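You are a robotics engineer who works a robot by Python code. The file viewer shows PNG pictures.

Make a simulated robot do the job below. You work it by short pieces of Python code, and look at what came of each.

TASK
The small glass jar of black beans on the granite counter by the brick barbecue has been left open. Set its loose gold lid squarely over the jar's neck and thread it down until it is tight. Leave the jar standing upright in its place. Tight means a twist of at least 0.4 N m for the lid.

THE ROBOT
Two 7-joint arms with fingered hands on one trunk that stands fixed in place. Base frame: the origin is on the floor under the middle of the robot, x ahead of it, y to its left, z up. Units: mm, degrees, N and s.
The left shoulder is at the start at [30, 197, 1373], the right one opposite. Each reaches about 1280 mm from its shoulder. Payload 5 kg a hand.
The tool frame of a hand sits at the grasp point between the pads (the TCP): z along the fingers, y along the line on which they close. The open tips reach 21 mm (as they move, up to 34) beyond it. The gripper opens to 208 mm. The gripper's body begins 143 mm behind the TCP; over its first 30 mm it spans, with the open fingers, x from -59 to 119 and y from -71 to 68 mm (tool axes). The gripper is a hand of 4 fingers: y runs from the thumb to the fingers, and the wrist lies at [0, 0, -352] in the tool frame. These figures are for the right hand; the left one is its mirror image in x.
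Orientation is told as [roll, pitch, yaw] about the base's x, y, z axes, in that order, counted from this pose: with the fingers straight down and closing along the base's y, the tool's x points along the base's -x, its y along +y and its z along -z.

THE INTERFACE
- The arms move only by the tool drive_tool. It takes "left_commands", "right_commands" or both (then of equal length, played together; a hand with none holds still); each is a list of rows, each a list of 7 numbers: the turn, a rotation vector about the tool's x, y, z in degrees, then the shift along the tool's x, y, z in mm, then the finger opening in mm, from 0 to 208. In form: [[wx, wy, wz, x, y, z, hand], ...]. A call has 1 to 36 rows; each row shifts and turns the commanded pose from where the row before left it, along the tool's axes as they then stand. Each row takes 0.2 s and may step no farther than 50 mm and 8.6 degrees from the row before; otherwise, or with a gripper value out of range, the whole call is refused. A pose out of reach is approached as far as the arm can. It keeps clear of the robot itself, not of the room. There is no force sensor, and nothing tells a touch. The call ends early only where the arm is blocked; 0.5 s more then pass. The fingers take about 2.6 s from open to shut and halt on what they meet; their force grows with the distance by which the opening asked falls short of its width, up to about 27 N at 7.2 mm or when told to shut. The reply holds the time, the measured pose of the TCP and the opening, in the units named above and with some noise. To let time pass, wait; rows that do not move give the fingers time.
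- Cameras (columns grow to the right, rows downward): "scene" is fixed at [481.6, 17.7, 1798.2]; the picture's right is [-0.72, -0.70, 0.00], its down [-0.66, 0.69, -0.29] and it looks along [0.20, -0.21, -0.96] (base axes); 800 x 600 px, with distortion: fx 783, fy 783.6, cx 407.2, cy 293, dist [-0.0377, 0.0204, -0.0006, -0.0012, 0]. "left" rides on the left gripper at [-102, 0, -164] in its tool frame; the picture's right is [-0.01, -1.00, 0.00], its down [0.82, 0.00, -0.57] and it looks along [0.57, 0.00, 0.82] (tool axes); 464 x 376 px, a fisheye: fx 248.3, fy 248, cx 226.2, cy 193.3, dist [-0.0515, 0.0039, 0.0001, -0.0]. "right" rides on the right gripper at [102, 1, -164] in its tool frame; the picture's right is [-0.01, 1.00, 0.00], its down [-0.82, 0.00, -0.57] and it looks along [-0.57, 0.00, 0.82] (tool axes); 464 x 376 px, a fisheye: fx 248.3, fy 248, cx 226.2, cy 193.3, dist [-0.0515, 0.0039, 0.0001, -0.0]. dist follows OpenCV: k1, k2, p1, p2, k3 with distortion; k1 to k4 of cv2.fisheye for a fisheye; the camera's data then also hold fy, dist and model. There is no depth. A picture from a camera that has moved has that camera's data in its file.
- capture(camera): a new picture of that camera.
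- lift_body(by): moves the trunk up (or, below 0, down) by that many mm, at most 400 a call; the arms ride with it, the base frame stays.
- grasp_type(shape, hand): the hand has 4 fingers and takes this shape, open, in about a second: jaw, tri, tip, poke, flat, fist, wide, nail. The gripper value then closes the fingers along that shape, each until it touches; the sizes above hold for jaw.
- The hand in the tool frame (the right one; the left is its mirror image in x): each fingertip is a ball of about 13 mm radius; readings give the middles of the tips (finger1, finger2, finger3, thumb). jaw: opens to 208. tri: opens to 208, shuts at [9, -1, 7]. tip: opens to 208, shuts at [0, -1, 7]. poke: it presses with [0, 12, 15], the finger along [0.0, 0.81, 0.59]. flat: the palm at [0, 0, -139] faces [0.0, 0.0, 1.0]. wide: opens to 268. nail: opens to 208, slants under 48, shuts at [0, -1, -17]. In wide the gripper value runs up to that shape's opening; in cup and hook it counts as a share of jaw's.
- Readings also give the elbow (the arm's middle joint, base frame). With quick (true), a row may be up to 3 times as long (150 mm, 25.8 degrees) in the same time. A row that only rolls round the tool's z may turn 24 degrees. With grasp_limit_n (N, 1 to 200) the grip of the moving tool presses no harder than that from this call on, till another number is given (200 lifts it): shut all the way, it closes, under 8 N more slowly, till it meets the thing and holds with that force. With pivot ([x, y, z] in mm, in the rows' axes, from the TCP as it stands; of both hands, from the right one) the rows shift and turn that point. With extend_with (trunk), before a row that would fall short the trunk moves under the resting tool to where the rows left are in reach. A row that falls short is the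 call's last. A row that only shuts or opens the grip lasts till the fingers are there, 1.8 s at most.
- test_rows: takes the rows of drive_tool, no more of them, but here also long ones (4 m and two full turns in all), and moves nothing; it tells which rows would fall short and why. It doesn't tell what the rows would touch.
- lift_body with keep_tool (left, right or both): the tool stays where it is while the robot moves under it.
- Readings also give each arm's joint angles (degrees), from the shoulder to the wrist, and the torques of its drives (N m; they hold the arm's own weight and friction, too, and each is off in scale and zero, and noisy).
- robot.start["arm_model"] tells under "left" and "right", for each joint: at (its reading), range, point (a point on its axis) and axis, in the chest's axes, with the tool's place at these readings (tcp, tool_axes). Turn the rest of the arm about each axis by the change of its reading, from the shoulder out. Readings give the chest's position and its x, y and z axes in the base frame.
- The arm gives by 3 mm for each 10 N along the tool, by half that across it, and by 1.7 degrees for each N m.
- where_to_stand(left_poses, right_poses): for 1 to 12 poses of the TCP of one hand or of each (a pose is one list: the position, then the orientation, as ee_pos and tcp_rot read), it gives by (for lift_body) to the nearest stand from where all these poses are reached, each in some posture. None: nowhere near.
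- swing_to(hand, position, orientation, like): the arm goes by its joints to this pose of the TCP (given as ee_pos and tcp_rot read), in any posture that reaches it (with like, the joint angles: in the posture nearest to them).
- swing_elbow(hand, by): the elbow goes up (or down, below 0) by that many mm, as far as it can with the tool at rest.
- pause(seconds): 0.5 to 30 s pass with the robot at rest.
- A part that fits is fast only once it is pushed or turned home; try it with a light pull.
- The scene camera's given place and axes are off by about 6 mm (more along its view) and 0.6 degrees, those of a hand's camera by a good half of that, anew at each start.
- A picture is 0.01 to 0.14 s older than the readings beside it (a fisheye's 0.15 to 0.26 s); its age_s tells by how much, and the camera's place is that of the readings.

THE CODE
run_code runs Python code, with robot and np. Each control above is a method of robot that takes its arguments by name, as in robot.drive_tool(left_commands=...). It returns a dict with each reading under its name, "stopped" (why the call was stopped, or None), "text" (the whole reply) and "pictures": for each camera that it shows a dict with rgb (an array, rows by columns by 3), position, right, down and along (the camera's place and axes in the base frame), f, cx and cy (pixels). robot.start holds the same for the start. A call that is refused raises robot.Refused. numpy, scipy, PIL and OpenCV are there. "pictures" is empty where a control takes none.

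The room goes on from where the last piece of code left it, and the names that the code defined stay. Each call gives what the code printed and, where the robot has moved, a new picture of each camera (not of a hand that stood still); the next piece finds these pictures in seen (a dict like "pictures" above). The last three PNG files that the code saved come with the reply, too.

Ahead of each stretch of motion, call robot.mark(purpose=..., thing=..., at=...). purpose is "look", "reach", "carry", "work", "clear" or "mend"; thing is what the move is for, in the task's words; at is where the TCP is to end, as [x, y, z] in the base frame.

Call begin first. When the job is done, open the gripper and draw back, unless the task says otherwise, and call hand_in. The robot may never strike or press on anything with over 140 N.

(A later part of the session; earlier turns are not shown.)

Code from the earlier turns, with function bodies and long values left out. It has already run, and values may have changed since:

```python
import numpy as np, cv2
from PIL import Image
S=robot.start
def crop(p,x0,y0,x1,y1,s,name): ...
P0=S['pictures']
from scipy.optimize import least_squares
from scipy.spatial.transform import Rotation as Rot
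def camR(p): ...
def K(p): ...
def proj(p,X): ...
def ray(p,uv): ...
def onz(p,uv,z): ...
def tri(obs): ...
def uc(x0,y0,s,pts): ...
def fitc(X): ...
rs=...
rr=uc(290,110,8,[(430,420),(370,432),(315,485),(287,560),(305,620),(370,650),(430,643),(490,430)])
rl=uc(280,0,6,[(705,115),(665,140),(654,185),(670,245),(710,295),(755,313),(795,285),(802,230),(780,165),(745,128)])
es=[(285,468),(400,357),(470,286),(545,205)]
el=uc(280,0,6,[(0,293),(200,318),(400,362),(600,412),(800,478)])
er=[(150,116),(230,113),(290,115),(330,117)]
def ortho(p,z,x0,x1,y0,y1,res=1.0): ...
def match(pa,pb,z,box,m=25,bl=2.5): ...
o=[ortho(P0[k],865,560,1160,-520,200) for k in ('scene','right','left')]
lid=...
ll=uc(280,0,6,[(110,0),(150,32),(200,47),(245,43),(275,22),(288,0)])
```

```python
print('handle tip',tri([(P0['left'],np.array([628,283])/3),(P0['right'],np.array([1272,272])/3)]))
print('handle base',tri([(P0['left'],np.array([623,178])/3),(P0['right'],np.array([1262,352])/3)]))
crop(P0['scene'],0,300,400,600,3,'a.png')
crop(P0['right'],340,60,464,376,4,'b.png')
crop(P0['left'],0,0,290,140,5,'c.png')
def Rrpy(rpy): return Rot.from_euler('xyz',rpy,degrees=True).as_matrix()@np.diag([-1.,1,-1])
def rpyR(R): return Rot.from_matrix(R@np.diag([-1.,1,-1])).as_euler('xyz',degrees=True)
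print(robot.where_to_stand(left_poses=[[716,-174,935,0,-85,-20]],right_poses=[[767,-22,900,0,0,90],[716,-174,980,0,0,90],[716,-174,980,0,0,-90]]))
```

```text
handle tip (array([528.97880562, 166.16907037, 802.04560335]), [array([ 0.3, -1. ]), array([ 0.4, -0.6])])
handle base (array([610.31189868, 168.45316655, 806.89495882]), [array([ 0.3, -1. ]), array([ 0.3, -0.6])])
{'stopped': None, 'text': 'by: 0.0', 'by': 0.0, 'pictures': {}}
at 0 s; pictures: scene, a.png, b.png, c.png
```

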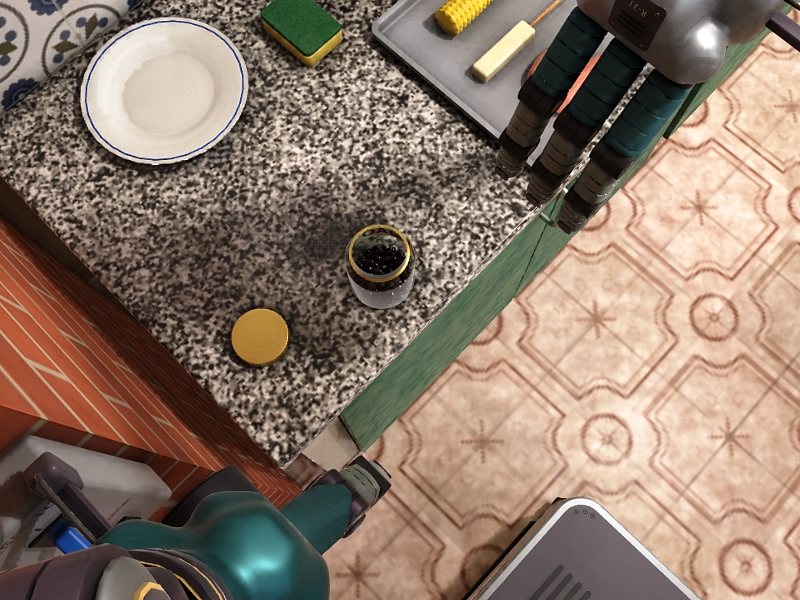

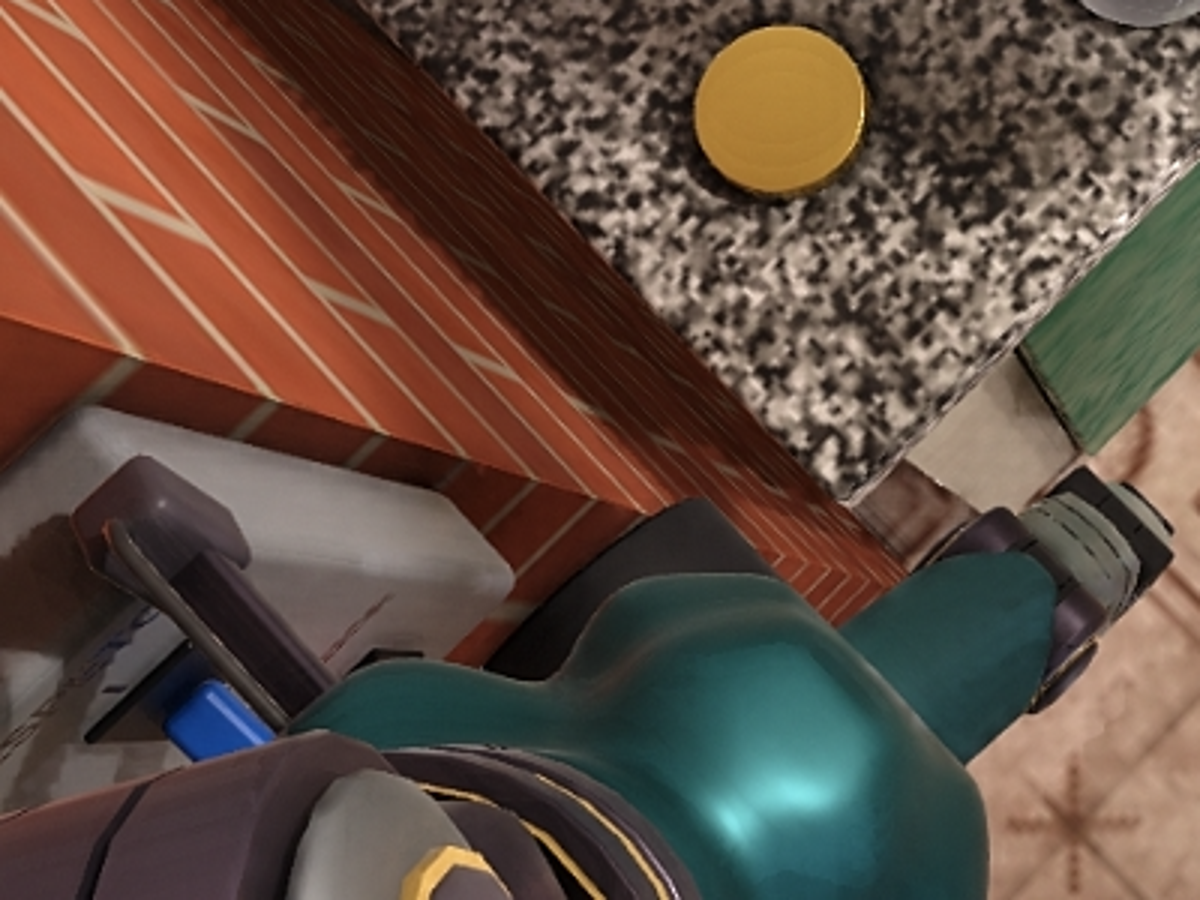

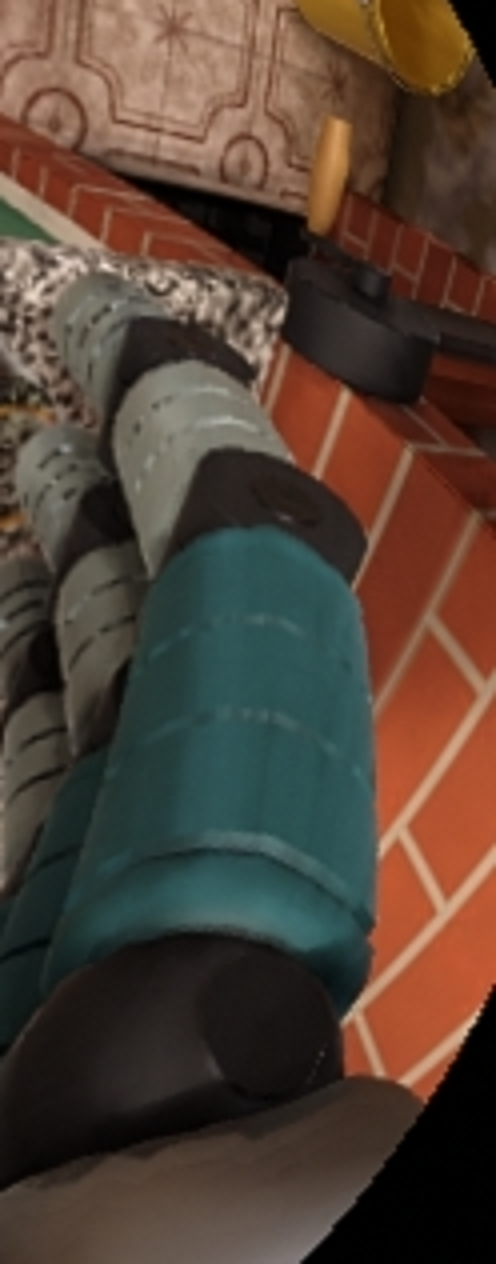

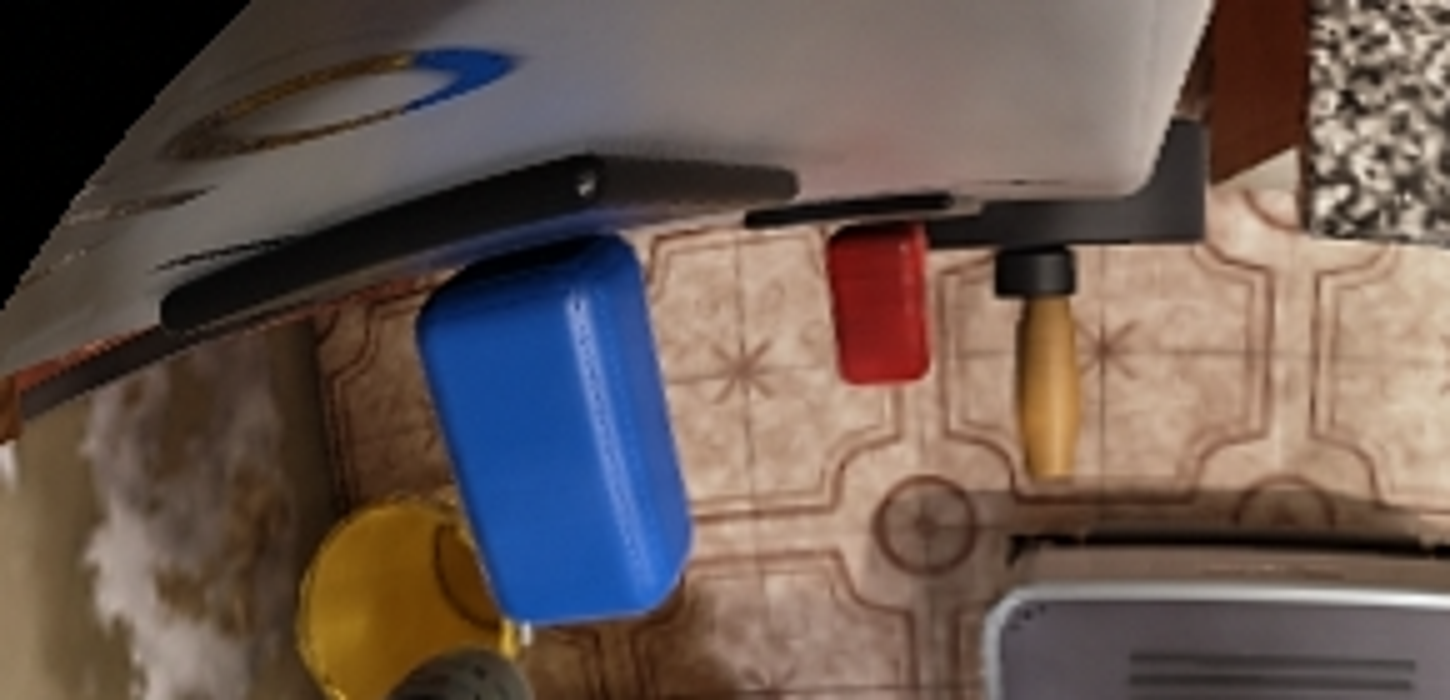

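```python
def az(p,uv):
    d=ray(p,uv); return np.degrees(np.arctan2(d[:,1],d[:,0]))
def inter(pa,aa,pb,ab):
    da=np.array([np.cos(np.radians(aa)),np.sin(np.radians(aa))]); db=np.array([np.cos(np.radians(ab)),np.sin(np.radians(ab))])
    t=np.linalg.solve(np.c_[da,-db],pb['position'][:2]-pa['position'][:2]); return pa['position'][:2]+t[0]*da
a1=az(P0['scene'],uc(0,300,3,[(0,317),(280,400),(540,482),(640,512)])); a2=az(P0['right'],uc(340,60,4,[(0,115),(130,177),(385,420),(440,470),(490,520)])); a3=az(P0['left'],uc(0,0,5,[(1210,185),(1212,20)]))
print(a1,a2,a3)
print(inter(P0['scene'],a1.mean(),P0['right'],a2[2:].mean()),inter(P0['scene'],a1.mean(),P0['left'],a3[0]))
print('box corner',tri([(P0['scene'],uc(0,300,3,[(513,580)])[0]),(P0['left'],uc(0,0,5,[(1140,190)])[0])]))
print('blue',tri([(P0['scene'],uc(0,300,3,[(210,683)])[0]),(P0['left'],uc(0,0,5,[(600,245)])[0])]))
AM=S['arm_model']
def fk(hand,q,chest=None,cax=None):
    m=AM[hand]; R=np.eye(3); t=np.zeros(3); pts=[]
    for i in range(7):
        p=np.array(m['point'][i]); a=np.array(m['axis'][i]); a=a/np.linalg.norm(a)
        pts.append(R@p+t)
        Ri=Rot.from_rotvec(a*np.radians(q[i]-m['at'][i])).as_matrix()
        t=R@(p-Ri@p)+t; R=R@Ri
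    c=np.array(S['chest position'] if chest is None else chest); C=np.array(S['chest axes'] if cax is None else cax).T
    return C@(R@np.array(m['tcp'])+t)+c, C@R@np.array(m['tool_axes']).T, np.array(pts)@C.T+c
print(fk('left',S['left_joint angles']));print(fk('right',S['right_joint angles']))
def rows_to(p0,R0,poses,opens):
    rows=[];p=np.array(p0,float);R=R0
    for (p1,R1),o in zip(poses,opens):
        w=Rot.from_matrix(R.T@R1).as_rotvec(degrees=True); d=R.T@(np.array(p1)-p)
        rows.append([*w,*d,float(o)]); p=np.array(p1,float);R=R1
    return [[float(round(v,4)) for v in r] for r in rows]
pR=np.array(S['right_ee_pos']);RR=Rrpy(S['right_tcp_rot']);pL=np.array(S['left_ee_pos']);RL=Rrpy(S['left_tcp_rot'])
for yaw in (70,90,105):
    print(yaw,robot.test_rows(right_commands=rows_to(pR,RR,[((767,-22,1000),Rrpy([0,0,yaw])),((767,-22,897),Rrpy([0,0,yaw])),((767,-22,1020),Rrpy([0,0,yaw])),((716,-174,1020),Rrpy([0,0,yaw])),((716,-174,975),Rrpy([0,0,yaw]))]+[((716,-174,975),Rrpy([0,0,yaw-20*k])) for k in range(1,19)],[100]*23))['text'])
for pit,yaw in ((-90,0),(-90,-25),(-80,-25),(-70,-25),(-60,-25),(-80,-40)):
    print(pit,yaw,robot.test_rows(left_commands=rows_to(pL,RL,[((600,-120,960),Rrpy([0,pit,yaw])),((716,-174,935),Rrpy([0,pit,yaw]))],[150]*2))['text'])
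```

```text
[27.66708405 27.40335151 27.3618905  27.21553808] [73.49148474 74.21644485 70.12809134 70.20394173 70.2281533 ] [-57.92025763 -17.71348116]
[688.24646457 124.87011238] [654.79992385 107.52420939]
box corner (array([ 646.0018435 ,  130.70214928, 1128.92350303]), [array([ 0.5, -3. ]), array([-2.3,  1.7])])
blue (array([ 644.20901773,  171.34082548, 1255.3313421 ]), [array([ 3.1, -0.8]), array([-4.5, -1.3])])
(array([ 532.20344393,  131.59516066, 1185.81194018]), array([[-1.00001861e+00, -1.07870729e-03,  2.54378544e-03],
       [-1.07214550e-03,  1.00000007e+00,  7.92482667e-05],
       [-2.54386771e-03,  7.75097876e-05, -1.00001952e+00]]), array([[  29.19917   ,  135.52625   , 1206.50989   ],
       [  29.12655196,  196.50893065, 1373.75465438],
       [  73.43964806,  229.97962869, 1506.02514083],
       [ 216.78818535,  295.1755262 , 1804.77463241],
       [ 338.94795094,  244.30087687, 1739.23447996],
       [ 531.25002271,  131.52075245, 1537.91896451],
       [ 531.42202034,  131.57529154, 1467.91765579]]))
(array([ 600.86693418, -385.6095502 , 1178.89314671]), array([[-1.00001800e+00, -2.15293166e-03,  2.10245620e-03],
       [-2.15044681e-03,  9.99998130e-01,  3.69642731e-04],
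       [-2.10290509e-03,  3.67277601e-04, -1.00002024e+00]]), array([[  29.30851   , -136.17389   , 1206.5197    ],
       [  29.28463505, -197.19120964, 1373.67903553],
       [  77.34674786, -248.52004658, 1498.7916015 ],
       [ 229.07763288, -372.42468554, 1773.9258383 ],
       [ 364.72833385, -387.52000748, 1717.50775803],
       [ 600.16930962, -385.80445195, 1531.10009912],
       [ 600.31049244, -385.78558626, 1461.09870282]]))
70 every row is in reach
right fingertips at the last pose, as now bent (base frame): [[593.0, -168.0, 968.0], [606.0, -134.0, 968.0], [618.0, -99.0, 967.0], [826.0, -214.0, 971.0]]
90 every row is in reach
right fingertips at the last pose, as now bent (base frame): [[599.0, -210.0, 968.0], [599.0, -173.0, 968.0], [599.0, -136.0, 968.0], [834.0, -174.0, 971.0]]
105 every row is in reach
right fingertips at the last pose, as now bent (base frame): [[612.0, -239.0, 968.0], [603.0, -203.0, 968.0], [593.0, -168.0, 968.0], [830.0, -143.0, 971.0]]
-90 0 every row is in reach
left fingertips at the last pose, as now bent (base frame): [[723.0, -57.0, 974.0], [723.0, -57.0, 937.0], [723.0, -57.0, 900.0], [721.0, -294.0, 937.0]]
-90 -25 left hand would fall short: row 1, 2 (row 1: joint 4 at its end (1 is at the shoulder); short by 201.0 mm and 55.0 degrees; another posture of the arm reaches the last pose; with extend_with the robot looks for a place from which the rows are in reach)
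left fingertips at the last pose, as now bent (base frame): [[772.0, -71.0, 974.0], [772.0, -71.0, 937.0], [772.0, -71.0, 900.0], [670.0, -285.0, 937.0]]
-80 -25 left hand would fall short: row 1 (row 1: joint 4 at its end (1 is at the shoulder); short by 169.0 mm and 42.0 degrees; another posture of the arm reaches the last pose; with extend_with the robot looks for a place from which the rows are in reach)
left fingertips at the last pose, as now bent (base frame): [[778.0, -74.0, 972.0], [772.0, -71.0, 936.0], [766.0, -69.0, 900.0], [670.0, -285.0, 936.0]]
-70 -25 every row is in reach
left fingertips at the last pose, as now bent (base frame): [[783.0, -76.0, 970.0], [772.0, -71.0, 935.0], [760.0, -66.0, 900.0], [670.0, -285.0, 935.0]]
-60 -25 every row is in reach
left fingertips at the last pose, as now bent (base frame): [[788.0, -79.0, 965.0], [771.0, -71.0, 933.0], [754.0, -63.0, 901.0], [669.0, -285.0, 934.0]]
-80 -40 left hand would fall short: row 1 (row 1: joint 4 at its end (1 is at the shoulder); short by 164.0 mm and 43.0 degrees; another posture of the arm reaches the last pose; with extend_with the robot looks for a place from which the rows are in reach)
left fingertips at the last pose, as now bent (base frame): [[801.0, -94.0, 972.0], [797.0, -89.0, 936.0], [792.0, -85.0, 900.0], [643.0, -270.0, 936.0]]
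at 0 s; pictures: scene
```

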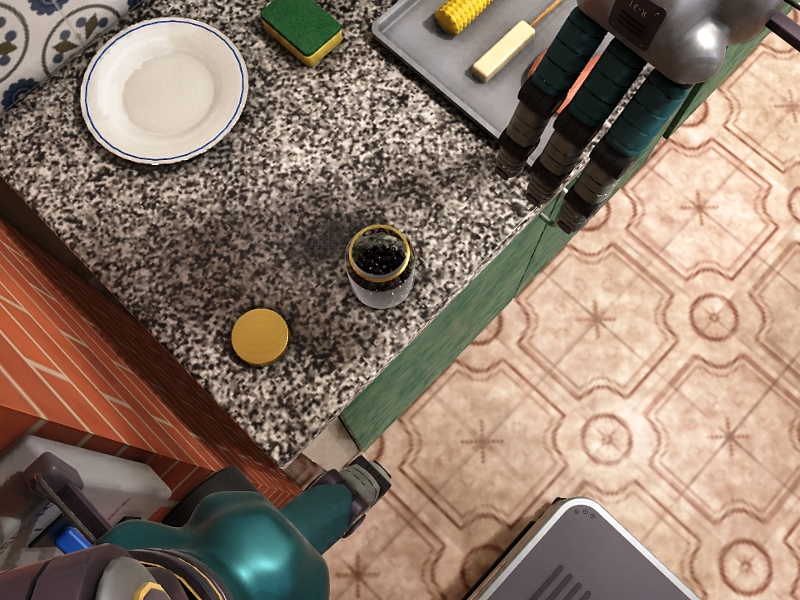

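```python
from scipy.spatial.transform import Slerp
from scipy.interpolate import CubicSpline, BPoly
def ik(hand,p,R,q0,w=0.02):
    lo,hi=np.array(AM[hand]['range']).T
    def f(q):
        a,b,_=fk(hand,q); return np.r_[a-p,5*Rot.from_matrix(R.T@b).as_rotvec(degrees=True),w*(q-q0)]
    r=least_squares(f,np.clip(q0,lo+.1,hi-.1),bounds=(lo,hi)); return r.x,np.linalg.norm(r.fun[:6])
def ease(n):
    t=np.arange(1,n+1)/n; return 0.35*t+0.65*(3*t**2-2*t**3)
def bez(ctrl,s):
    return BPoly(np.array(ctrl,float)[:,None,:],[0,1])(s)
def path(ctrl,R0,R1,n):
    s=np.clip(ease(n),0,1); sl=Slerp([0,1],Rot.from_matrix([R0,R1]))
    return list(zip(bez(ctrl,s),sl(s).as_matrix()))
def steps(rows):
    r=np.array(rows); return np.linalg.norm(r[:,:3],axis=1).max().round(1),np.linalg.norm(r[:,3:6],axis=1).max().round(1)
JAR=np.array([716,-174.])
for pit,yaw in ((-85,0),(-85,-12),(-85,-25),(-85,-35)):
    R1=Rrpy([0,pit,yaw]); g=np.r_[JAR,938]; pre=g-R1[:,2]*120+[0,0,15]
    ps=path([pL,pL+[10,-120,-40],pre+[-10,20,80],pre],RL,R1,18)
    rows=rows_to(pL,RL,ps+[(g,R1)],[208]*19)
    print(pit,yaw,pre.round(),steps(rows[:-1]),robot.test_rows(left_commands=rows)['text'])
    q=np.array(S['left_joint angles'])
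    for i,(p,R) in enumerate(ps+[(g,R1)]):
        q,e=ik('left',p,R,q)
        if i%3==2 or i==18: print('   ',p.round(),q.round(),round(e,1),fk('left',q)[2][3].round())
```

```text
-85 0 [ 596. -174.  963.] (np.float64(6.2), np.float64(32.0)) every row is in reach
left fingertips at the last pose, as now bent (base frame): [[727.0, -57.0, 977.0], [723.0, -57.0, 940.0], [720.0, -57.0, 903.0], [722.0, -294.0, 940.0]]
    [ 541.   92. 1166.] [-24.  19.  -7. 127. -34.  36. 134.] 0.0 [ 212.  275. 1811.]
    [ 551.   22. 1134.] [-60.  29. -38. 136. -60.  12. 172.] 0.0 [ 184.  130. 1824.]
    [ 567.  -59. 1087.] [-93.  71. -60. 140. -26. -22. 172.] 0.0 [  42. -189. 1659.]
    [ 582. -126. 1034.] [-107.   99.  -52.  134.   10.  -24.  172.] 0.0 [ -78. -268. 1435.]
    [ 592. -163.  990.] [-119.  118.  -45.  123.   56.  -18.  149.] 0.0 [-143. -238. 1265.]
    [ 596. -174.  963.] [-111.  118.  -37.  114.   87.  -35.  118.] 0.0 [ -94. -255. 1267.]
    [ 716. -174.  938.] [-90. 118. -44. 102.  75. -43. 117.] 0.0 [  62. -273. 1277.]
-85 -12 [ 599. -149.  963.] (np.float64(6.3), np.float64(29.9)) every row is in reach
left fingertips at the last pose, as now bent (base frame): [[750.0, -62.0, 977.0], [747.0, -61.0, 940.0], [744.0, -60.0, 903.0], [696.0, -293.0, 940.0]]
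    [ 541.   92. 1166.] [-23.  19.  -7. 127. -33.  35. 131.] 0.0 [ 211.  280. 1811.]
    [ 552.   27. 1134.] [-55.  27. -35. 137. -65.  10. 172.] 0.0 [ 191.  160. 1825.]
    [ 568.  -46. 1087.] [-88.  69. -62. 144. -26. -33. 163.] 0.0 [  80. -176. 1672.]
    [ 584. -106. 1034.] [-100.   98.  -51.  141.    9.  -45.  166.] 0.0 [ -16. -276. 1449.]
    [ 595. -139.  990.] [-112.  118.  -42.  131.   40.  -42.  162.] 0.0 [ -94. -256. 1270.]
    [ 599. -149.  963.] [-102.  118.  -34.  122.   61.  -56.  140.] 0.0 [ -33. -269. 1271.]
    [ 716. -174.  938.] [-84. 118. -44. 108.  54. -57. 133.] 0.0 [  99. -268. 1275.]
-85 -25 [ 608. -123.  963.] (np.float64(6.5), np.float64(27.9)) every row is in reach
left fingertips at the last pose, as now bent (base frame): [[775.0, -73.0, 977.0], [772.0, -71.0, 940.0], [769.0, -70.0, 903.0], [670.0, -285.0, 940.0]]
    [ 541.   93. 1166.] [-22.  18.  -6. 127. -32.  35. 128.] 0.0 [ 210.  285. 1810.]
    [ 553.   32. 1134.] [-54.  26. -37. 138. -55.   6. 156.] 0.0 [ 191.  172. 1825.]
    [ 572.  -34. 1087.] [-77.  59. -57. 146. -23. -39. 143.] 0.0 [ 162. -104. 1724.]
    [ 591.  -85. 1034.] [-77.  85. -46. 144.   7. -69. 141.] 0.0 [ 170. -229. 1546.]
    [ 603. -114.  990.] [-75. 102. -37. 135.  29. -86. 138.] 0.0 [ 177. -260. 1400.]
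    [ 608. -123.  963.] [-72. 111. -34. 127.  39. -93. 136.] 0.0 [ 183. -255. 1321.]
    [ 716. -174.  938.] [-68. 111. -42. 111.  33. -82. 131.] 0.0 [ 222. -240. 1315.]
-85 -35 [ 618. -105.  963.] (np.float64(6.7), np.float64(26.8)) every row is in reach
left fingertips at the last pose, as now bent (base frame): [[792.0, -84.0, 977.0], [789.0, -83.0, 940.0], [786.0, -81.0, 903.0], [651.0, -276.0, 940.0]]
    [ 542.   94. 1166.] [-21.  18.  -6. 127. -31.  35. 126.] 0.0 [ 209.  289. 1809.]
    [ 555.   35. 1134.] [-48.  24. -33. 138. -50.   5. 146.] 0.0 [ 199.  200. 1823.]
    [ 577.  -25. 1087.] [-65.  51. -52. 146. -25. -41. 130.] 0.0 [ 222.  -23. 1755.]
    [ 599.  -71. 1034.] [-58.  75. -42. 144.  -6. -80. 123.] 0.0 [ 303. -130. 1596.]
    [613. -97. 990.] [ -51.   92.  -36.  135.    5. -103.  118.] 0.0 [ 352. -152. 1447.]
    [ 618. -105.  963.] [ -46.  101.  -35.  126.    9. -113.  116.] 0.0 [ 367. -145. 1365.]
    [ 716. -174.  938.] [-47. 100. -36. 111.   8. -97. 114.] 0.0 [ 367. -145. 1373.]
at 0 s; pictures: scene
```

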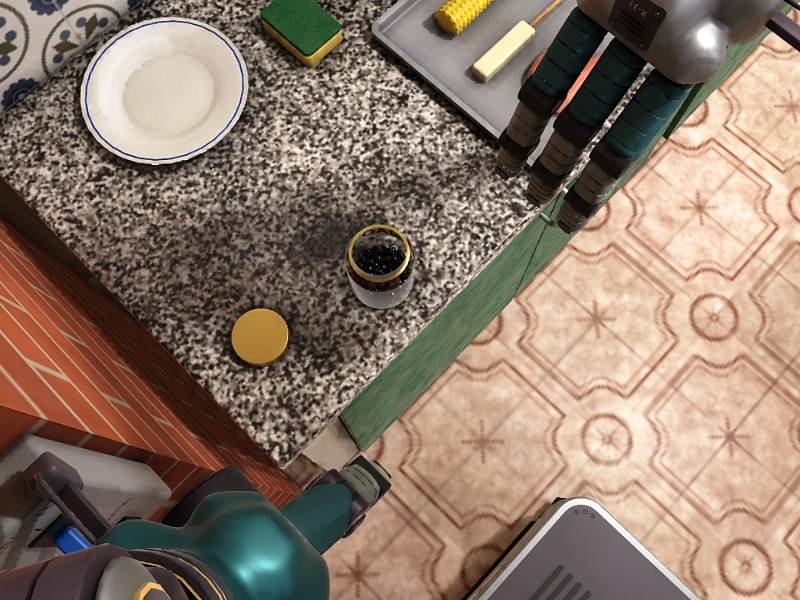

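```python
def ikE(hand,p,R,q0,E,w=0.01):
    lo,hi=np.array(AM[hand]['range']).T
    def f(q):
        a,b,pts=fk(hand,q); return np.r_[a-p,5*Rot.from_matrix(R.T@b).as_rotvec(degrees=True),w*(pts[3]-E),0.002*(q-q0)]
    r=least_squares(f,np.clip(q0,lo+.1,hi-.1),bounds=(lo,hi)); return r.x,np.linalg.norm(r.fun[:6])
qL=np.array(S['left_joint angles'])
for pit,yaw in ((-85,-10),(-85,-25)):
  R1=Rrpy([0,pit,yaw]); g=np.r_[JAR,938]; pre=g-R1[:,2]*120+[0,0,15]
  for tgt in (pre,g):
    print('---',pit,yaw,tgt.round())
    for E in ((400,0,1400),(430,200,1330),(400,380,1150),(250,420,1000),(100,350,930)):
        for q0 in ([-20,80,-10,120,0,-90,120],[0,90,60,120,-90,60,170],[30,90,60,120,90,-60,30]):
            q,e=ikE('left',tgt,R1,np.array(q0,float),np.array(E))
            if e<1: print(E,q.round(),fk('left',q)[2][3].round())
```

```text
--- -85 -10 [ 598. -153.  963.]
(400, 0, 1400) [ -27.   93.    3.  121.   22. -115.   80.] [ 450.  -34. 1387.]
(400, 0, 1400) [ -27.   93.    3.  121.   22. -115.   79.] [ 451.  -34. 1387.]
(430, 200, 1330) [ -27.   93.    3.  121.   22. -115.   79.] [ 452.  -31. 1386.]
(430, 200, 1330) [ -27.   93.    3.  121.   22. -115.   79.] [ 452.  -31. 1386.]
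(400, 380, 1150) [ -27.   93.    3.  121.   21. -115.   79.] [ 452.  -31. 1386.]
(400, 380, 1150) [ -27.   93.    3.  121.   21. -115.   79.] [ 452.  -31. 1386.]
(250, 420, 1000) [ -27.   93.    3.  121.   21. -115.   79.] [ 452.  -31. 1386.]
(250, 420, 1000) [ -27.   93.    3.  121.   21. -115.   79.] [ 452.  -31. 1386.]
(100, 350, 930) [ -27.   93.    3.  121.   22. -115.   79.] [ 452.  -31. 1386.]
(100, 350, 930) [ -27.   93.    3.  121.   22. -115.   79.] [ 452.  -31. 1386.]
--- -85 -10 [ 716. -174.  938.]
(400, 0, 1400) [-28.  92.  -3. 108.  20. -99.  79.] [ 452.  -30. 1397.]
(400, 0, 1400) [-28.  92.  -3. 108.  20. -99.  79.] [ 452.  -29. 1397.]
(430, 200, 1330) [   2.   96.   20.  108.   -9. -102.   46.] [ 501.  169. 1286.]
(430, 200, 1330) [   2.   96.   20.  108.   -9. -102.   46.] [ 501.  169. 1285.]
(400, 380, 1150) [ 30. 112.  39. 108. -35. -89.  15.] [ 415.  306. 1109.]
(400, 380, 1150) [ 30. 112.  40. 108. -35. -89.  15.] [ 414.  306. 1108.]
(250, 420, 1000) [ 38. 118.  44. 108. -41. -83.   7.] [ 371.  321. 1060.]
(250, 420, 1000) [ 38. 118.  44. 108. -41. -83.   7.] [ 371.  321. 1060.]
(100, 350, 930) [ 38. 118.  44. 108. -41. -83.   7.] [ 371.  321. 1060.]
(100, 350, 930) [ 38. 118.  44. 108. -41. -83.   7.] [ 371.  321. 1060.]
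--- -85 -25 [ 608. -123.  963.]
(400, 0, 1400) [ -29.   91.  -13.  127.    4. -113.   88.] [ 453.  -28. 1403.]
(400, 0, 1400) [ -29.   91.  -13.  127.    4. -113.   87.] [ 453.  -28. 1403.]
(430, 200, 1330) [   3.   89.    6.  127.  -24. -107.   51.] [ 508.  207. 1335.]
(430, 200, 1330) [   3.   89.    6.  127.  -24. -107.   51.] [ 508.  207. 1335.]
(400, 380, 1150) [ 38.  99.  26. 127. -44. -84.  19.] [ 406.  415. 1171.]
(400, 380, 1150) [ 38.  99.  26. 127. -44. -84.  19.] [ 406.  415. 1171.]
(250, 420, 1000) [ 65. 115.  36. 127. -51. -60.  -3.] [ 230.  463. 1028.]
(250, 420, 1000) [ 65. 115.  36. 127. -51. -60.  -3.] [ 229.  463. 1028.]
(100, 350, 930) [ 70. 118.  37. 127. -51. -56.  -7.] [ 195.  458. 1007.]
(100, 350, 930) [ 70. 118.  37. 127. -51. -56.  -7.] [ 195.  458. 1007.]
--- -85 -25 [ 716. -174.  938.]
(400, 0, 1400) [-29.  90. -15. 111.   3. -97.  88.] [ 452.  -28. 1409.]
(400, 0, 1400) [-29.  90. -14. 111.   3. -97.  87.] [ 453.  -27. 1409.]
(430, 200, 1330) [  4.  89.  12. 111. -22. -91.  53.] [ 508.  206. 1331.]
(430, 200, 1330) [  4.  89.  12. 111. -22. -91.  52.] [ 507.  206. 1331.]
(400, 380, 1150) [ 37. 104.  36. 111. -41. -71.  19.] [ 409.  381. 1145.]
(400, 380, 1150) [ 37. 104.  36. 111. -41. -71.  19.] [ 408.  382. 1144.]
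(250, 420, 1000) [ 54. 118.  46. 111. -46. -55.   1.] [ 297.  402. 1032.]
(250, 420, 1000) [ 54. 118.  46. 111. -46. -55.   1.] [ 297.  402. 1032.]
(100, 350, 930) [ 54. 118.  46. 111. -46. -55.   1.] [ 297.  402. 1032.]
(100, 350, 930) [ 54. 118.  46. 111. -46. -55.   1.] [ 297.  402. 1032.]
at 0 s; pictures: none, as the robot has not moved
```

```python
def handpts(hand,p,R,op=208):
    sx=-1 if hand=='left' else 1
    P=[[x,y,z] for x in(-55,55) for y,z in((op/2+26,21),(op/2+40,-70),(70,-143),(70,-221))]+[[0,-op/2-30,20],[0,-op/2-40,-70],[0,-75,-143]]+[[sx*119,y,z] for y in(-25,25) for z in(-143,-190)]
    return p+np.array(P)@R.T
for pit,yaw,E in ((-83,-25,(400,380,1150)),(-83,-25,(300,420,1080)),(-83,-30,(350,420,1100))):
    R1=Rrpy([0,pit,yaw]); g=np.r_[JAR,938]; pre=g-R1[:,2]*120+[0,0,25]
    q1,e=ikE('left',pre,R1,np.array([30,90,20,120,-40,-80,20.]),np.array(E))
    print(pit,yaw,q1.round(),e)
    for s in np.linspace(0,1,11):
        p,R,pts=fk('left',qL+(q1-qL)*s); H=handpts('left',p,R)
        print('  ',round(s,1),p.round(),'elbow',pts[3].round(),'wrist',pts[5].round(),'maxx',H[H[:,0].argmax()].round())
```

```text
-83 -25 [ 40.  98.  29. 129. -41. -83.  16.] 0.008902985584899487
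   0.0 [ 532.  132. 1186.] elbow [ 217.  295. 1805.] wrist [ 531.  132. 1538.] maxx [ 651.  107. 1329.]
   0.1 [ 560.   96. 1107.] elbow [ 279.  289. 1774.] wrist [ 544.  126. 1457.] maxx [ 675.  109. 1255.]
   0.2 [ 573.   54. 1033.] elbow [ 336.  291. 1731.] wrist [ 545.  125. 1377.] maxx [ 681.   61. 1187.]
   0.3 [575.   6. 970.] elbow [ 385.  301. 1678.] wrist [ 533.  124. 1299.] maxx [694.  76. 937.]
   0.4 [568. -46. 924.] elbow [ 425.  318. 1617.] wrist [ 511.  122. 1228.] maxx [699.   5. 896.]
   0.5 [560. -97. 897.] elbow [ 453.  339. 1548.] wrist [ 479.  118. 1165.] maxx [697. -59. 881.]
   0.6 [ 557. -142.  892.] elbow [ 469.  362. 1475.] wrist [ 442.  108. 1112.] maxx [ 695. -107.  891.]
   0.7 [ 561. -172.  903.] elbow [ 471.  384. 1399.] wrist [ 401.   94. 1071.] maxx [ 696. -129.  920.]
   0.8 [ 574. -181.  927.] elbow [ 460.  403. 1322.] wrist [ 360.   74. 1042.] maxx [ 699. -121.  960.]
   0.9 [ 592. -166.  955.] elbow [ 437.  417. 1247.] wrist [ 323.   50. 1025.] maxx [698. -82. 999.]
   1.0 [ 608. -124.  978.] elbow [ 403.  424. 1176.] wrist [ 291.   24. 1021.] maxx [ 688.  -17. 1030.]
-83 -25 [ 55. 108.  35. 129. -45. -70.   2.] 0.00620457663276785
   0.0 [ 532.  132. 1186.] elbow [ 217.  295. 1805.] wrist [ 531.  132. 1538.] maxx [ 651.  107. 1329.]
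   0.1 [ 549.  106. 1095.] elbow [ 286.  292. 1768.] wrist [ 547.  132. 1446.] maxx [ 670.  114. 1239.]
   0.2 [ 548.   72. 1008.] elbow [ 349.  301. 1716.] wrist [ 546.  136. 1355.] maxx [ 666.   70. 1155.]
   0.3 [534.  27. 935.] elbow [ 400.  322. 1652.] wrist [ 530.  140. 1268.] maxx [662. 130. 975.]
   0.4 [513. -27. 881.] elbow [ 437.  350. 1576.] wrist [ 500.  141. 1190.] maxx [651.  64. 917.]
   0.5 [496. -85. 853.] elbow [ 455.  382. 1494.] wrist [ 462.  136. 1125.] maxx [636.   2. 890.]
   0.6 [ 490. -140.  852.] elbow [ 456.  414. 1407.] wrist [ 419.  124. 1074.] maxx [ 631. -120.  840.]
   0.7 [ 501. -179.  872.] elbow [ 439.  442. 1320.] wrist [ 376.  104. 1039.] maxx [ 640. -150.  882.]
   0.8 [ 530. -194.  907.] elbow [ 405.  461. 1235.] wrist [ 338.   79. 1019.] maxx [ 659. -142.  936.]
   0.9 [ 569. -176.  946.] elbow [ 359.  469. 1155.] wrist [ 309.   51. 1014.] maxx [679. -96. 989.]
   1.0 [ 608. -124.  978.] elbow [ 304.  463. 1083.] wrist [ 291.   24. 1021.] maxx [ 688.  -17. 1030.]
-83 -30 [ 52. 100.  33. 130. -45. -66.  10.] 0.013428923669414936
   0.0 [ 532.  132. 1186.] elbow [ 217.  295. 1805.] wrist [ 531.  132. 1538.] maxx [ 651.  107. 1329.]
   0.1 [ 551.  109. 1102.] elbow [ 281.  293. 1771.] wrist [ 546.  133. 1453.] maxx [ 670.  118. 1247.]
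   0.2 [ 555.   78. 1022.] elbow [ 339.  302. 1725.] wrist [ 546.  139. 1369.] maxx [ 670.   79. 1170.]
   0.3 [546.  38. 953.] elbow [ 388.  321. 1668.] wrist [ 534.  145. 1288.] maxx [670. 145. 997.]
   0.4 [531. -10. 901.] elbow [ 424.  348. 1601.] wrist [ 509.  148. 1215.] maxx [665.  87. 940.]
   0.5 [518. -62. 870.] elbow [ 446.  379. 1527.] wrist [ 476.  146. 1151.] maxx [655. -32. 842.]
   0.6 [ 513. -111.  863.] elbow [ 452.  411. 1449.] wrist [ 438.  139. 1099.] maxx [653. -87. 851.]
   0.7 [ 521. -149.  877.] elbow [ 442.  441. 1369.] wrist [ 399.  125. 1060.] maxx [ 660. -119.  884.]
   0.8 [ 544. -167.  907.] elbow [ 418.  466. 1289.] wrist [ 363.  106. 1035.] maxx [ 676. -119.  933.]
   0.9 [ 577. -156.  943.] elbow [ 381.  482. 1213.] wrist [ 332.   84. 1022.] maxx [692. -83. 985.]
   1.0 [ 613. -114.  978.] elbow [ 333.  487. 1141.] wrist [ 310.   60. 1021.] maxx [ 702.  -16. 1030.]
at 0 s; pictures: none, as the robot has not moved
```

```python
from scipy.spatial.transform import RotationSpline
def spath(keys,n,ts=None):
    # keys: list of (pos, rpy); smooth spline through them
    ts=np.linspace(0,1,len(keys)) if ts is None else np.array(ts)
    A=np.array([np.r_[k[0],k[1]] for k in keys],float); cs=CubicSpline(ts,A,bc_type='natural')
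    return [(a[:3],Rrpy(a[3:])) for a in cs(ease(n))]
def sim(hand,poses,q,every=3):
    for i,(p,R) in enumerate(poses):
        q,e=ik(hand,p,R,q); H=handpts(hand,p,R); pts=fk(hand,q)[2]
        if i%every==every-1 or i==len(poses)-1: print('   ',p.round(),q.round(),round(e,1),'elb',pts[3].round(),'wr',pts[5].round(),'maxx',H[H[:,0].argmax()].round())
    return q
for yaw,mid in ((-30,((535,-25,1035),(0,-45,-45))),(-30,((535,-10,1035),(0,-45,-30))),(-35,((530,-10,1020),(0,-45,-55))),):
    R1=Rrpy([0,-83,yaw]); g=np.r_[JAR,938]; pre=g-R1[:,2]*110+[0,0,20]
    m=np.array(mid[0]); a=path([pL,pL+[-15,-70,-35],m],RL,Rrpy(mid[1]),15)
    b=spath([mid,(pre,(0,-78,yaw)),(g,(0,-83,yaw))],12)
    print(yaw,mid,robot.test_rows(left_commands=rows_to(pL,RL,a+b,[208]*27))['text'].split('\n')[0])
    q=sim('left',a,qL); q=sim('left',b,q)
```

```text
-30 ((535, -25, 1035), (0, -45, -45)) left hand would fall short: row 12, 14, 16, 17, 18, 19, 20 (row 12: joint 4 at its end (1 is at the shoulder); short by 18.0 mm and 5.0 degrees; another posture of the arm reaches the last pose; with extend_with the robot looks for a place from which the rows are in reach)
    [ 533.  112. 1170.] [-18.  18.  -4. 126. -28.  38. 119.] 0.0 elb [ 207.  299. 1808.] wr [ 498.  128. 1520.] maxx [ 639.  131. 1323.]
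    [ 529.   77. 1145.] [-19.  17.  -6. 135. -37.  20. 119.] 0.0 elb [ 198.  299. 1812.] wr [ 441.  129. 1482.] maxx [ 622.  185. 1130.]
    [ 529.   36. 1106.] [-41.  24. -33. 144. -44.  -9. 116.] 0.0 elb [ 218.  215. 1815.] wr [ 392.  137. 1415.] maxx [ 643.  123. 1105.]
    [ 532.   -2. 1064.] [-41.  38. -37. 147. -39. -36. 101.] 2.2 elb [ 289.  143. 1774.] wr [ 369.  146. 1338.] maxx [ 658.   65. 1078.]
    [ 535.  -25. 1035.] [-36.  47. -35. 147. -37. -51.  92.] 0.7 elb [ 345.  116. 1726.] wr [ 360.  151. 1284.] maxx [ 665.   29. 1059.]
    [ 567.  -64. 1009.] [-30.  63. -26. 145. -21. -79.  86.] 0.0 elb [ 423.   66. 1615.] wr [ 328.  124. 1186.] maxx [ 683.   10. 1045.]
    [ 621. -119.  971.] [ -25.   82.  -15.  131.   -7. -102.   83.] 0.0 elb [ 469.   25. 1463.] wr [ 323.   53. 1045.] maxx [ 714.  -23. 1021.]
    [ 680. -157.  948.] [ -24.   87.  -13.  118.   -5. -100.   83.] 0.0 elb [ 472.   16. 1421.] wr [373.  12. 989.] maxx [ 766.  -56. 1000.]
    [ 716. -174.  938.] [-24.  87. -14. 113.  -7. -94.  84.] 0.0 elb [ 472.   16. 1420.] wr [413.   1. 981.] maxx [805. -75. 990.]
-30 ((535, -10, 1035), (0, -45, -30)) left hand would fall short: row 10, 11, 12, 13, 14, 15, 16, 17, 18, 19, 20 (row 10: joint 4 at its end (1 is at the shoulder); short by 7.0 mm and 2.0 degrees; another posture of the arm reaches the last pose; with extend_with the robot looks for a place from which the rows are in reach)
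    [ 533.  112. 1170.] [-19.  18.  -5. 126. -29.  38. 122.] 0.0 elb [ 207.  295. 1809.] wr [ 497.  123. 1520.] maxx [ 638.  133. 1324.]
    [ 529.   79. 1145.] [-25.  17. -10. 136. -44.  21. 132.] 0.0 elb [ 196.  284. 1816.] wr [ 435.  115. 1482.] maxx [ 612.  195. 1134.]
    [ 529.   42. 1106.] [-62.  32. -52. 145. -46. -14. 134.] 0.0 elb [ 190.  115. 1819.] wr [ 375.  111. 1416.] maxx [ 627.  146. 1108.]
    [ 532.   10. 1064.] [-54.  43. -45. 147. -29. -34. 112.] 18.7 elb [ 257.   62. 1775.] wr [ 362.  108. 1346.] maxx [ 639.  102. 1079.]
    [ 535.  -10. 1035.] [-43.  48. -35. 147. -20. -47.  98.] 25.6 elb [ 325.   73. 1731.] wr [ 353.  111. 1290.] maxx [ 647.   76. 1059.]
    [ 567.  -56. 1009.] [-38.  67. -27. 147.  -8. -82.  93.] 0.0 elb [ 401.    3. 1609.] wr [ 304.   96. 1186.] maxx [ 672.   34. 1045.]
    [ 621. -119.  971.] [ -33.   84.  -20.  131.   -2. -103.   92.] 0.0 elb [ 441.  -33. 1464.] wr [ 323.   53. 1045.] maxx [ 714.  -23. 1021.]
    [ 680. -158.  948.] [ -31.   89.  -19.  118.   -1. -100.   92.] 0.0 elb [ 446.  -37. 1424.] wr [377.  17. 989.] maxx [ 768.  -59. 1000.]
    [ 716. -174.  938.] [-31.  89. -20. 113.  -1. -95.  92.] 0.0 elb [ 447.  -36. 1422.] wr [413.   1. 981.] maxx [805. -75. 990.]
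-35 ((530, -10, 1020), (0, -45, -55)) every row is in reach
    [ 533.  112. 1169.] [-17.  18.  -4. 126. -27.  38. 116.] 0.0 elb [ 207.  301. 1807.] wr [ 500.  132. 1519.] maxx [ 640.  130. 1322.]
    [ 529.   79. 1143.] [-15.  16.  -3. 135. -33.  20. 110.] 0.0 elb [ 200.  310. 1808.] wr [ 446.  142. 1479.] maxx [ 628.  180. 1126.]
    [ 527.   42. 1100.] [-19.  21. -13. 143. -42.  -5. 102.] 0.0 elb [ 235.  288. 1798.] wr [ 405.  162. 1408.] maxx [ 649.  116. 1097.]
    [ 528.   10. 1053.] [-17.  33. -19. 145. -45. -29.  88.] 0.0 elb [ 313.  260. 1756.] wr [ 388.  182. 1326.] maxx [ 662.   56. 1065.]
    [ 530.  -10. 1020.] [-13.  41. -19. 143. -49. -41.  79.] 0.0 elb [ 369.  252. 1709.] wr [ 387.  194. 1269.] maxx [ 667.   21. 1044.]
    [ 567.  -51. 1000.] [ -9.  56. -15. 142. -36. -68.  71.] 0.0 elb [ 448.  226. 1608.] wr [ 355.  167. 1178.] maxx [ 692.    6. 1037.]
    [ 627. -111.  971.] [ -5.  77.  -5. 130. -26. -93.  64.] 0.0 elb [ 504.  187. 1446.] wr [ 344.   86. 1045.] maxx [ 727.  -23. 1021.]
    [ 683. -153.  949.] [ -5.  83.  -2. 118. -24. -93.  65.] 0.0 elb [ 508.  163. 1400.] wr [391.  39. 990.] maxx [ 777.  -60. 1002.]
    [ 716. -174.  938.] [ -6.  84.  -2. 112. -25. -87.  68.] 0.0 elb [ 507.  156. 1398.] wr [430.  26. 981.] maxx [813. -83. 990.]
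at 0 s; pictures: scene
```

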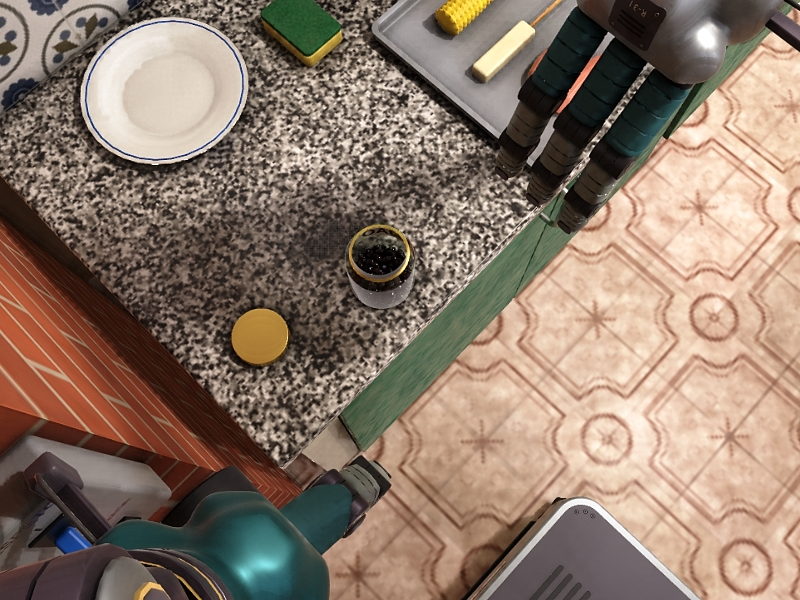

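```python
LID=np.array([767.,-22.])
R1=Rrpy([0,0,88]); tgt=np.r_[LID,965]
n=17
ps=path([pR,pR+[70,130,0],np.r_[LID+[-8,-15],1130],tgt],RR,R1,n)
ops=208+(105-208)*np.clip(np.arange(1,n+1)/12,0,1)
rows=rows_to(pR,RR,ps,ops); print(steps(rows))
q=sim('right',ps,np.array(S['right_joint angles']),2)
t=robot.test_rows(right_commands=rows)['text']; print(t)
LOG=[]
cmd={'right':(pR,RR),'left':(pL,RL)}
def show(r,hands=('left','right')):
    print('t',r['time'],'stopped',r['stopped'])
    for h in hands:
        print(h,r[h+'_ee_pos'],r[h+'_tcp_rot'],'open',r[h+'_opening'],'tips',r[h+'_fingertips'])
        print('   q',r[h+'_joint angles'],'tau',r[h+'_joint torques'],'elbow',r[h+'_elbow'])
if t.startswith('every') and steps(rows)[1]<50:
    robot.mark(purpose='reach',thing='gold lid',at=[767,-22,900])
    r=robot.drive_tool(right_commands=rows); LOG.append(r); cmd['right']=ps[-1]; show(r)
```

```text
(np.float64(6.8), np.float64(40.3))
    [ 620. -360. 1173.] [  5.  22.  -6. 105. -23.  52. -92.] 0.0 elb [ 248. -367. 1767.] wr [ 620. -360. 1525.] maxx [ 667. -285. 1394.]
    [ 643. -313. 1169.] [  3.  25.  -3. 103. -24.  53. -96.] 0.0 elb [ 270. -354. 1759.] wr [ 643. -313. 1522.] maxx [ 681. -452. 1239.]
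    [ 672. -249. 1159.] [   0.   30.    0.  100.  -25.   53. -102.] 0.0 elb [ 304. -334. 1744.] wr [ 672. -250. 1511.] maxx [ 738. -377. 1229.]
    [ 702. -179. 1138.] [  -2.   36.    4.   95.  -28.   54. -108.] 0.0 elb [ 345. -307. 1719.] wr [ 703. -179. 1490.] maxx [ 796. -288. 1208.]
    [ 729. -113. 1106.] [  -4.   43.    7.   90.  -30.   54. -115.] 0.0 elb [ 386. -278. 1685.] wr [ 730. -113. 1458.] maxx [ 846. -197. 1176.]
    [ 750.  -64. 1063.] [  -5.   50.    9.   86.  -33.   54. -124.] 0.0 elb [ 421. -252. 1647.] wr [ 750.  -64. 1416.] maxx [ 882. -120. 1133.]
    [ 761.  -35. 1017.] [  -5.   56.   10.   82.  -36.   53. -132.] 0.0 elb [ 446. -235. 1609.] wr [ 761.  -35. 1370.] maxx [ 902.  -65. 1087.]
    [766. -24. 978.] [  -4.   60.   11.   80.  -39.   51. -138.] 0.0 elb [ 462. -228. 1580.] wr [ 766.  -24. 1330.] maxx [ 910.  -35. 1048.]
    [767. -22. 965.] [  -4.   61.   11.   80.  -40.   51. -139.] 0.0 elb [ 466. -227. 1571.] wr [ 767.  -22. 1317.] maxx [ 911.  -27. 1035.]
every row is in reach
right fingertips at the last pose, as now bent (base frame): [[648.0, -54.0, 957.0], [650.0, -17.0, 957.0], [651.0, 20.0, 957.0], [885.0, -26.0, 960.0]]
t 4.5 stopped None
left [536.5, 131.7, 1181.1] [0.0, 0.1, 0.0] open 207.9 tips [[-36.8, 117.1, 7.7], [0.1, 116.3, 8.1], [36.6, 117.3, 7.3], [0.2, -119.6, 5.8]]
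   q [-17.6, 18.9, -5.0, 120.6, -24.6, 47.8, 120.6] tau [-12.85, -30.54, 6.65, -15.6, -0.2, 0.3, 0.18] elbow [217.0, 291.9, 1805.7]
right [765.2, -21.0, 965.7] [-0.2, 0.1, 88.0] open 104.3 tips [[37.1, 65.6, 6.7], [0.4, 64.6, 8.1], [-37.2, 65.2, 8.1], [0.2, -68.3, 5.8]]
   q [-4.2, 59.7, 11.5, 82.1, -40.5, 50.1, -138.0] tau [-25.76, -38.38, 15.73, -10.87, 0.26, 0.33, -0.26] elbow [462.8, -230.1, 1579.8]
at 4 s; pictures: scene, right
```

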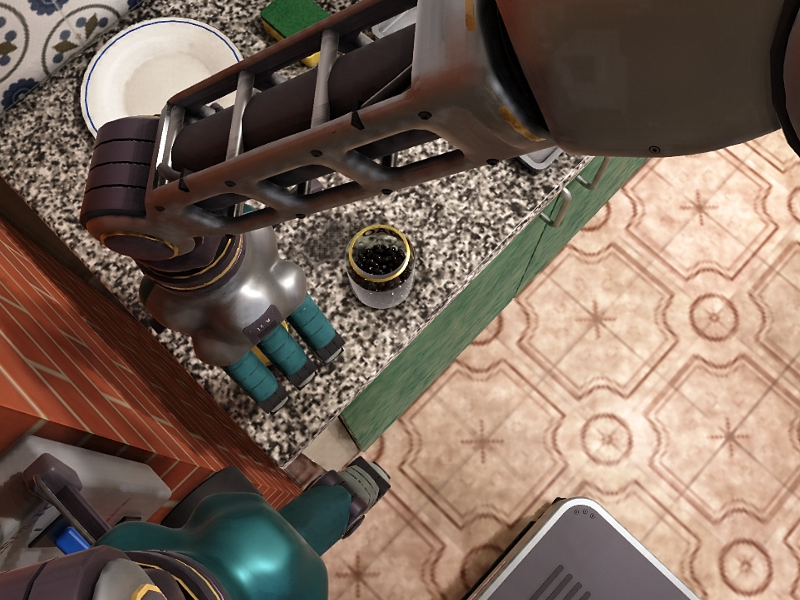

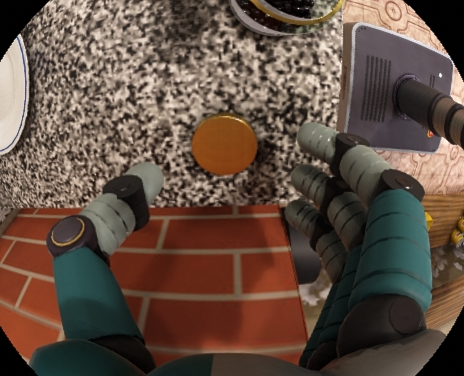

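```python
def avgcap(cam,n=5):
    L=[robot.capture(camera=cam)['pictures'][cam] for i in range(n)]
    p=dict(L[0]); p['rgb']=np.mean([l['rgb'] for l in L],0).round().astype(np.uint8)
    for k in('position','right','down','along'): p[k]=np.mean([l[k] for l in L],0)
    print(cam,'pos sd',np.std([l['position'] for l in L],0).round(2),'along sd',np.std([l['along'] for l in L],0).round(4),p['position'])
    return p
R1p=avgcap('right'); L1p=avgcap('left')
crop(R1p,180,100,270,190,10,'a.png'); crop(R1p,215,0,365,60,8,'b.png'); crop(L1p,280,0,464,100,6,'c.png')
```

```text
right pos sd [0. 0. 0.] along sd [0. 0. 0.] [ 761.7 -123.6 1128.7]
left pos sd [0. 0. 0.] along sd [0. 0. 0.] [ 640.3  132.  1344.6]
at 4 s; pictures: a.png, b.png, c.png
```

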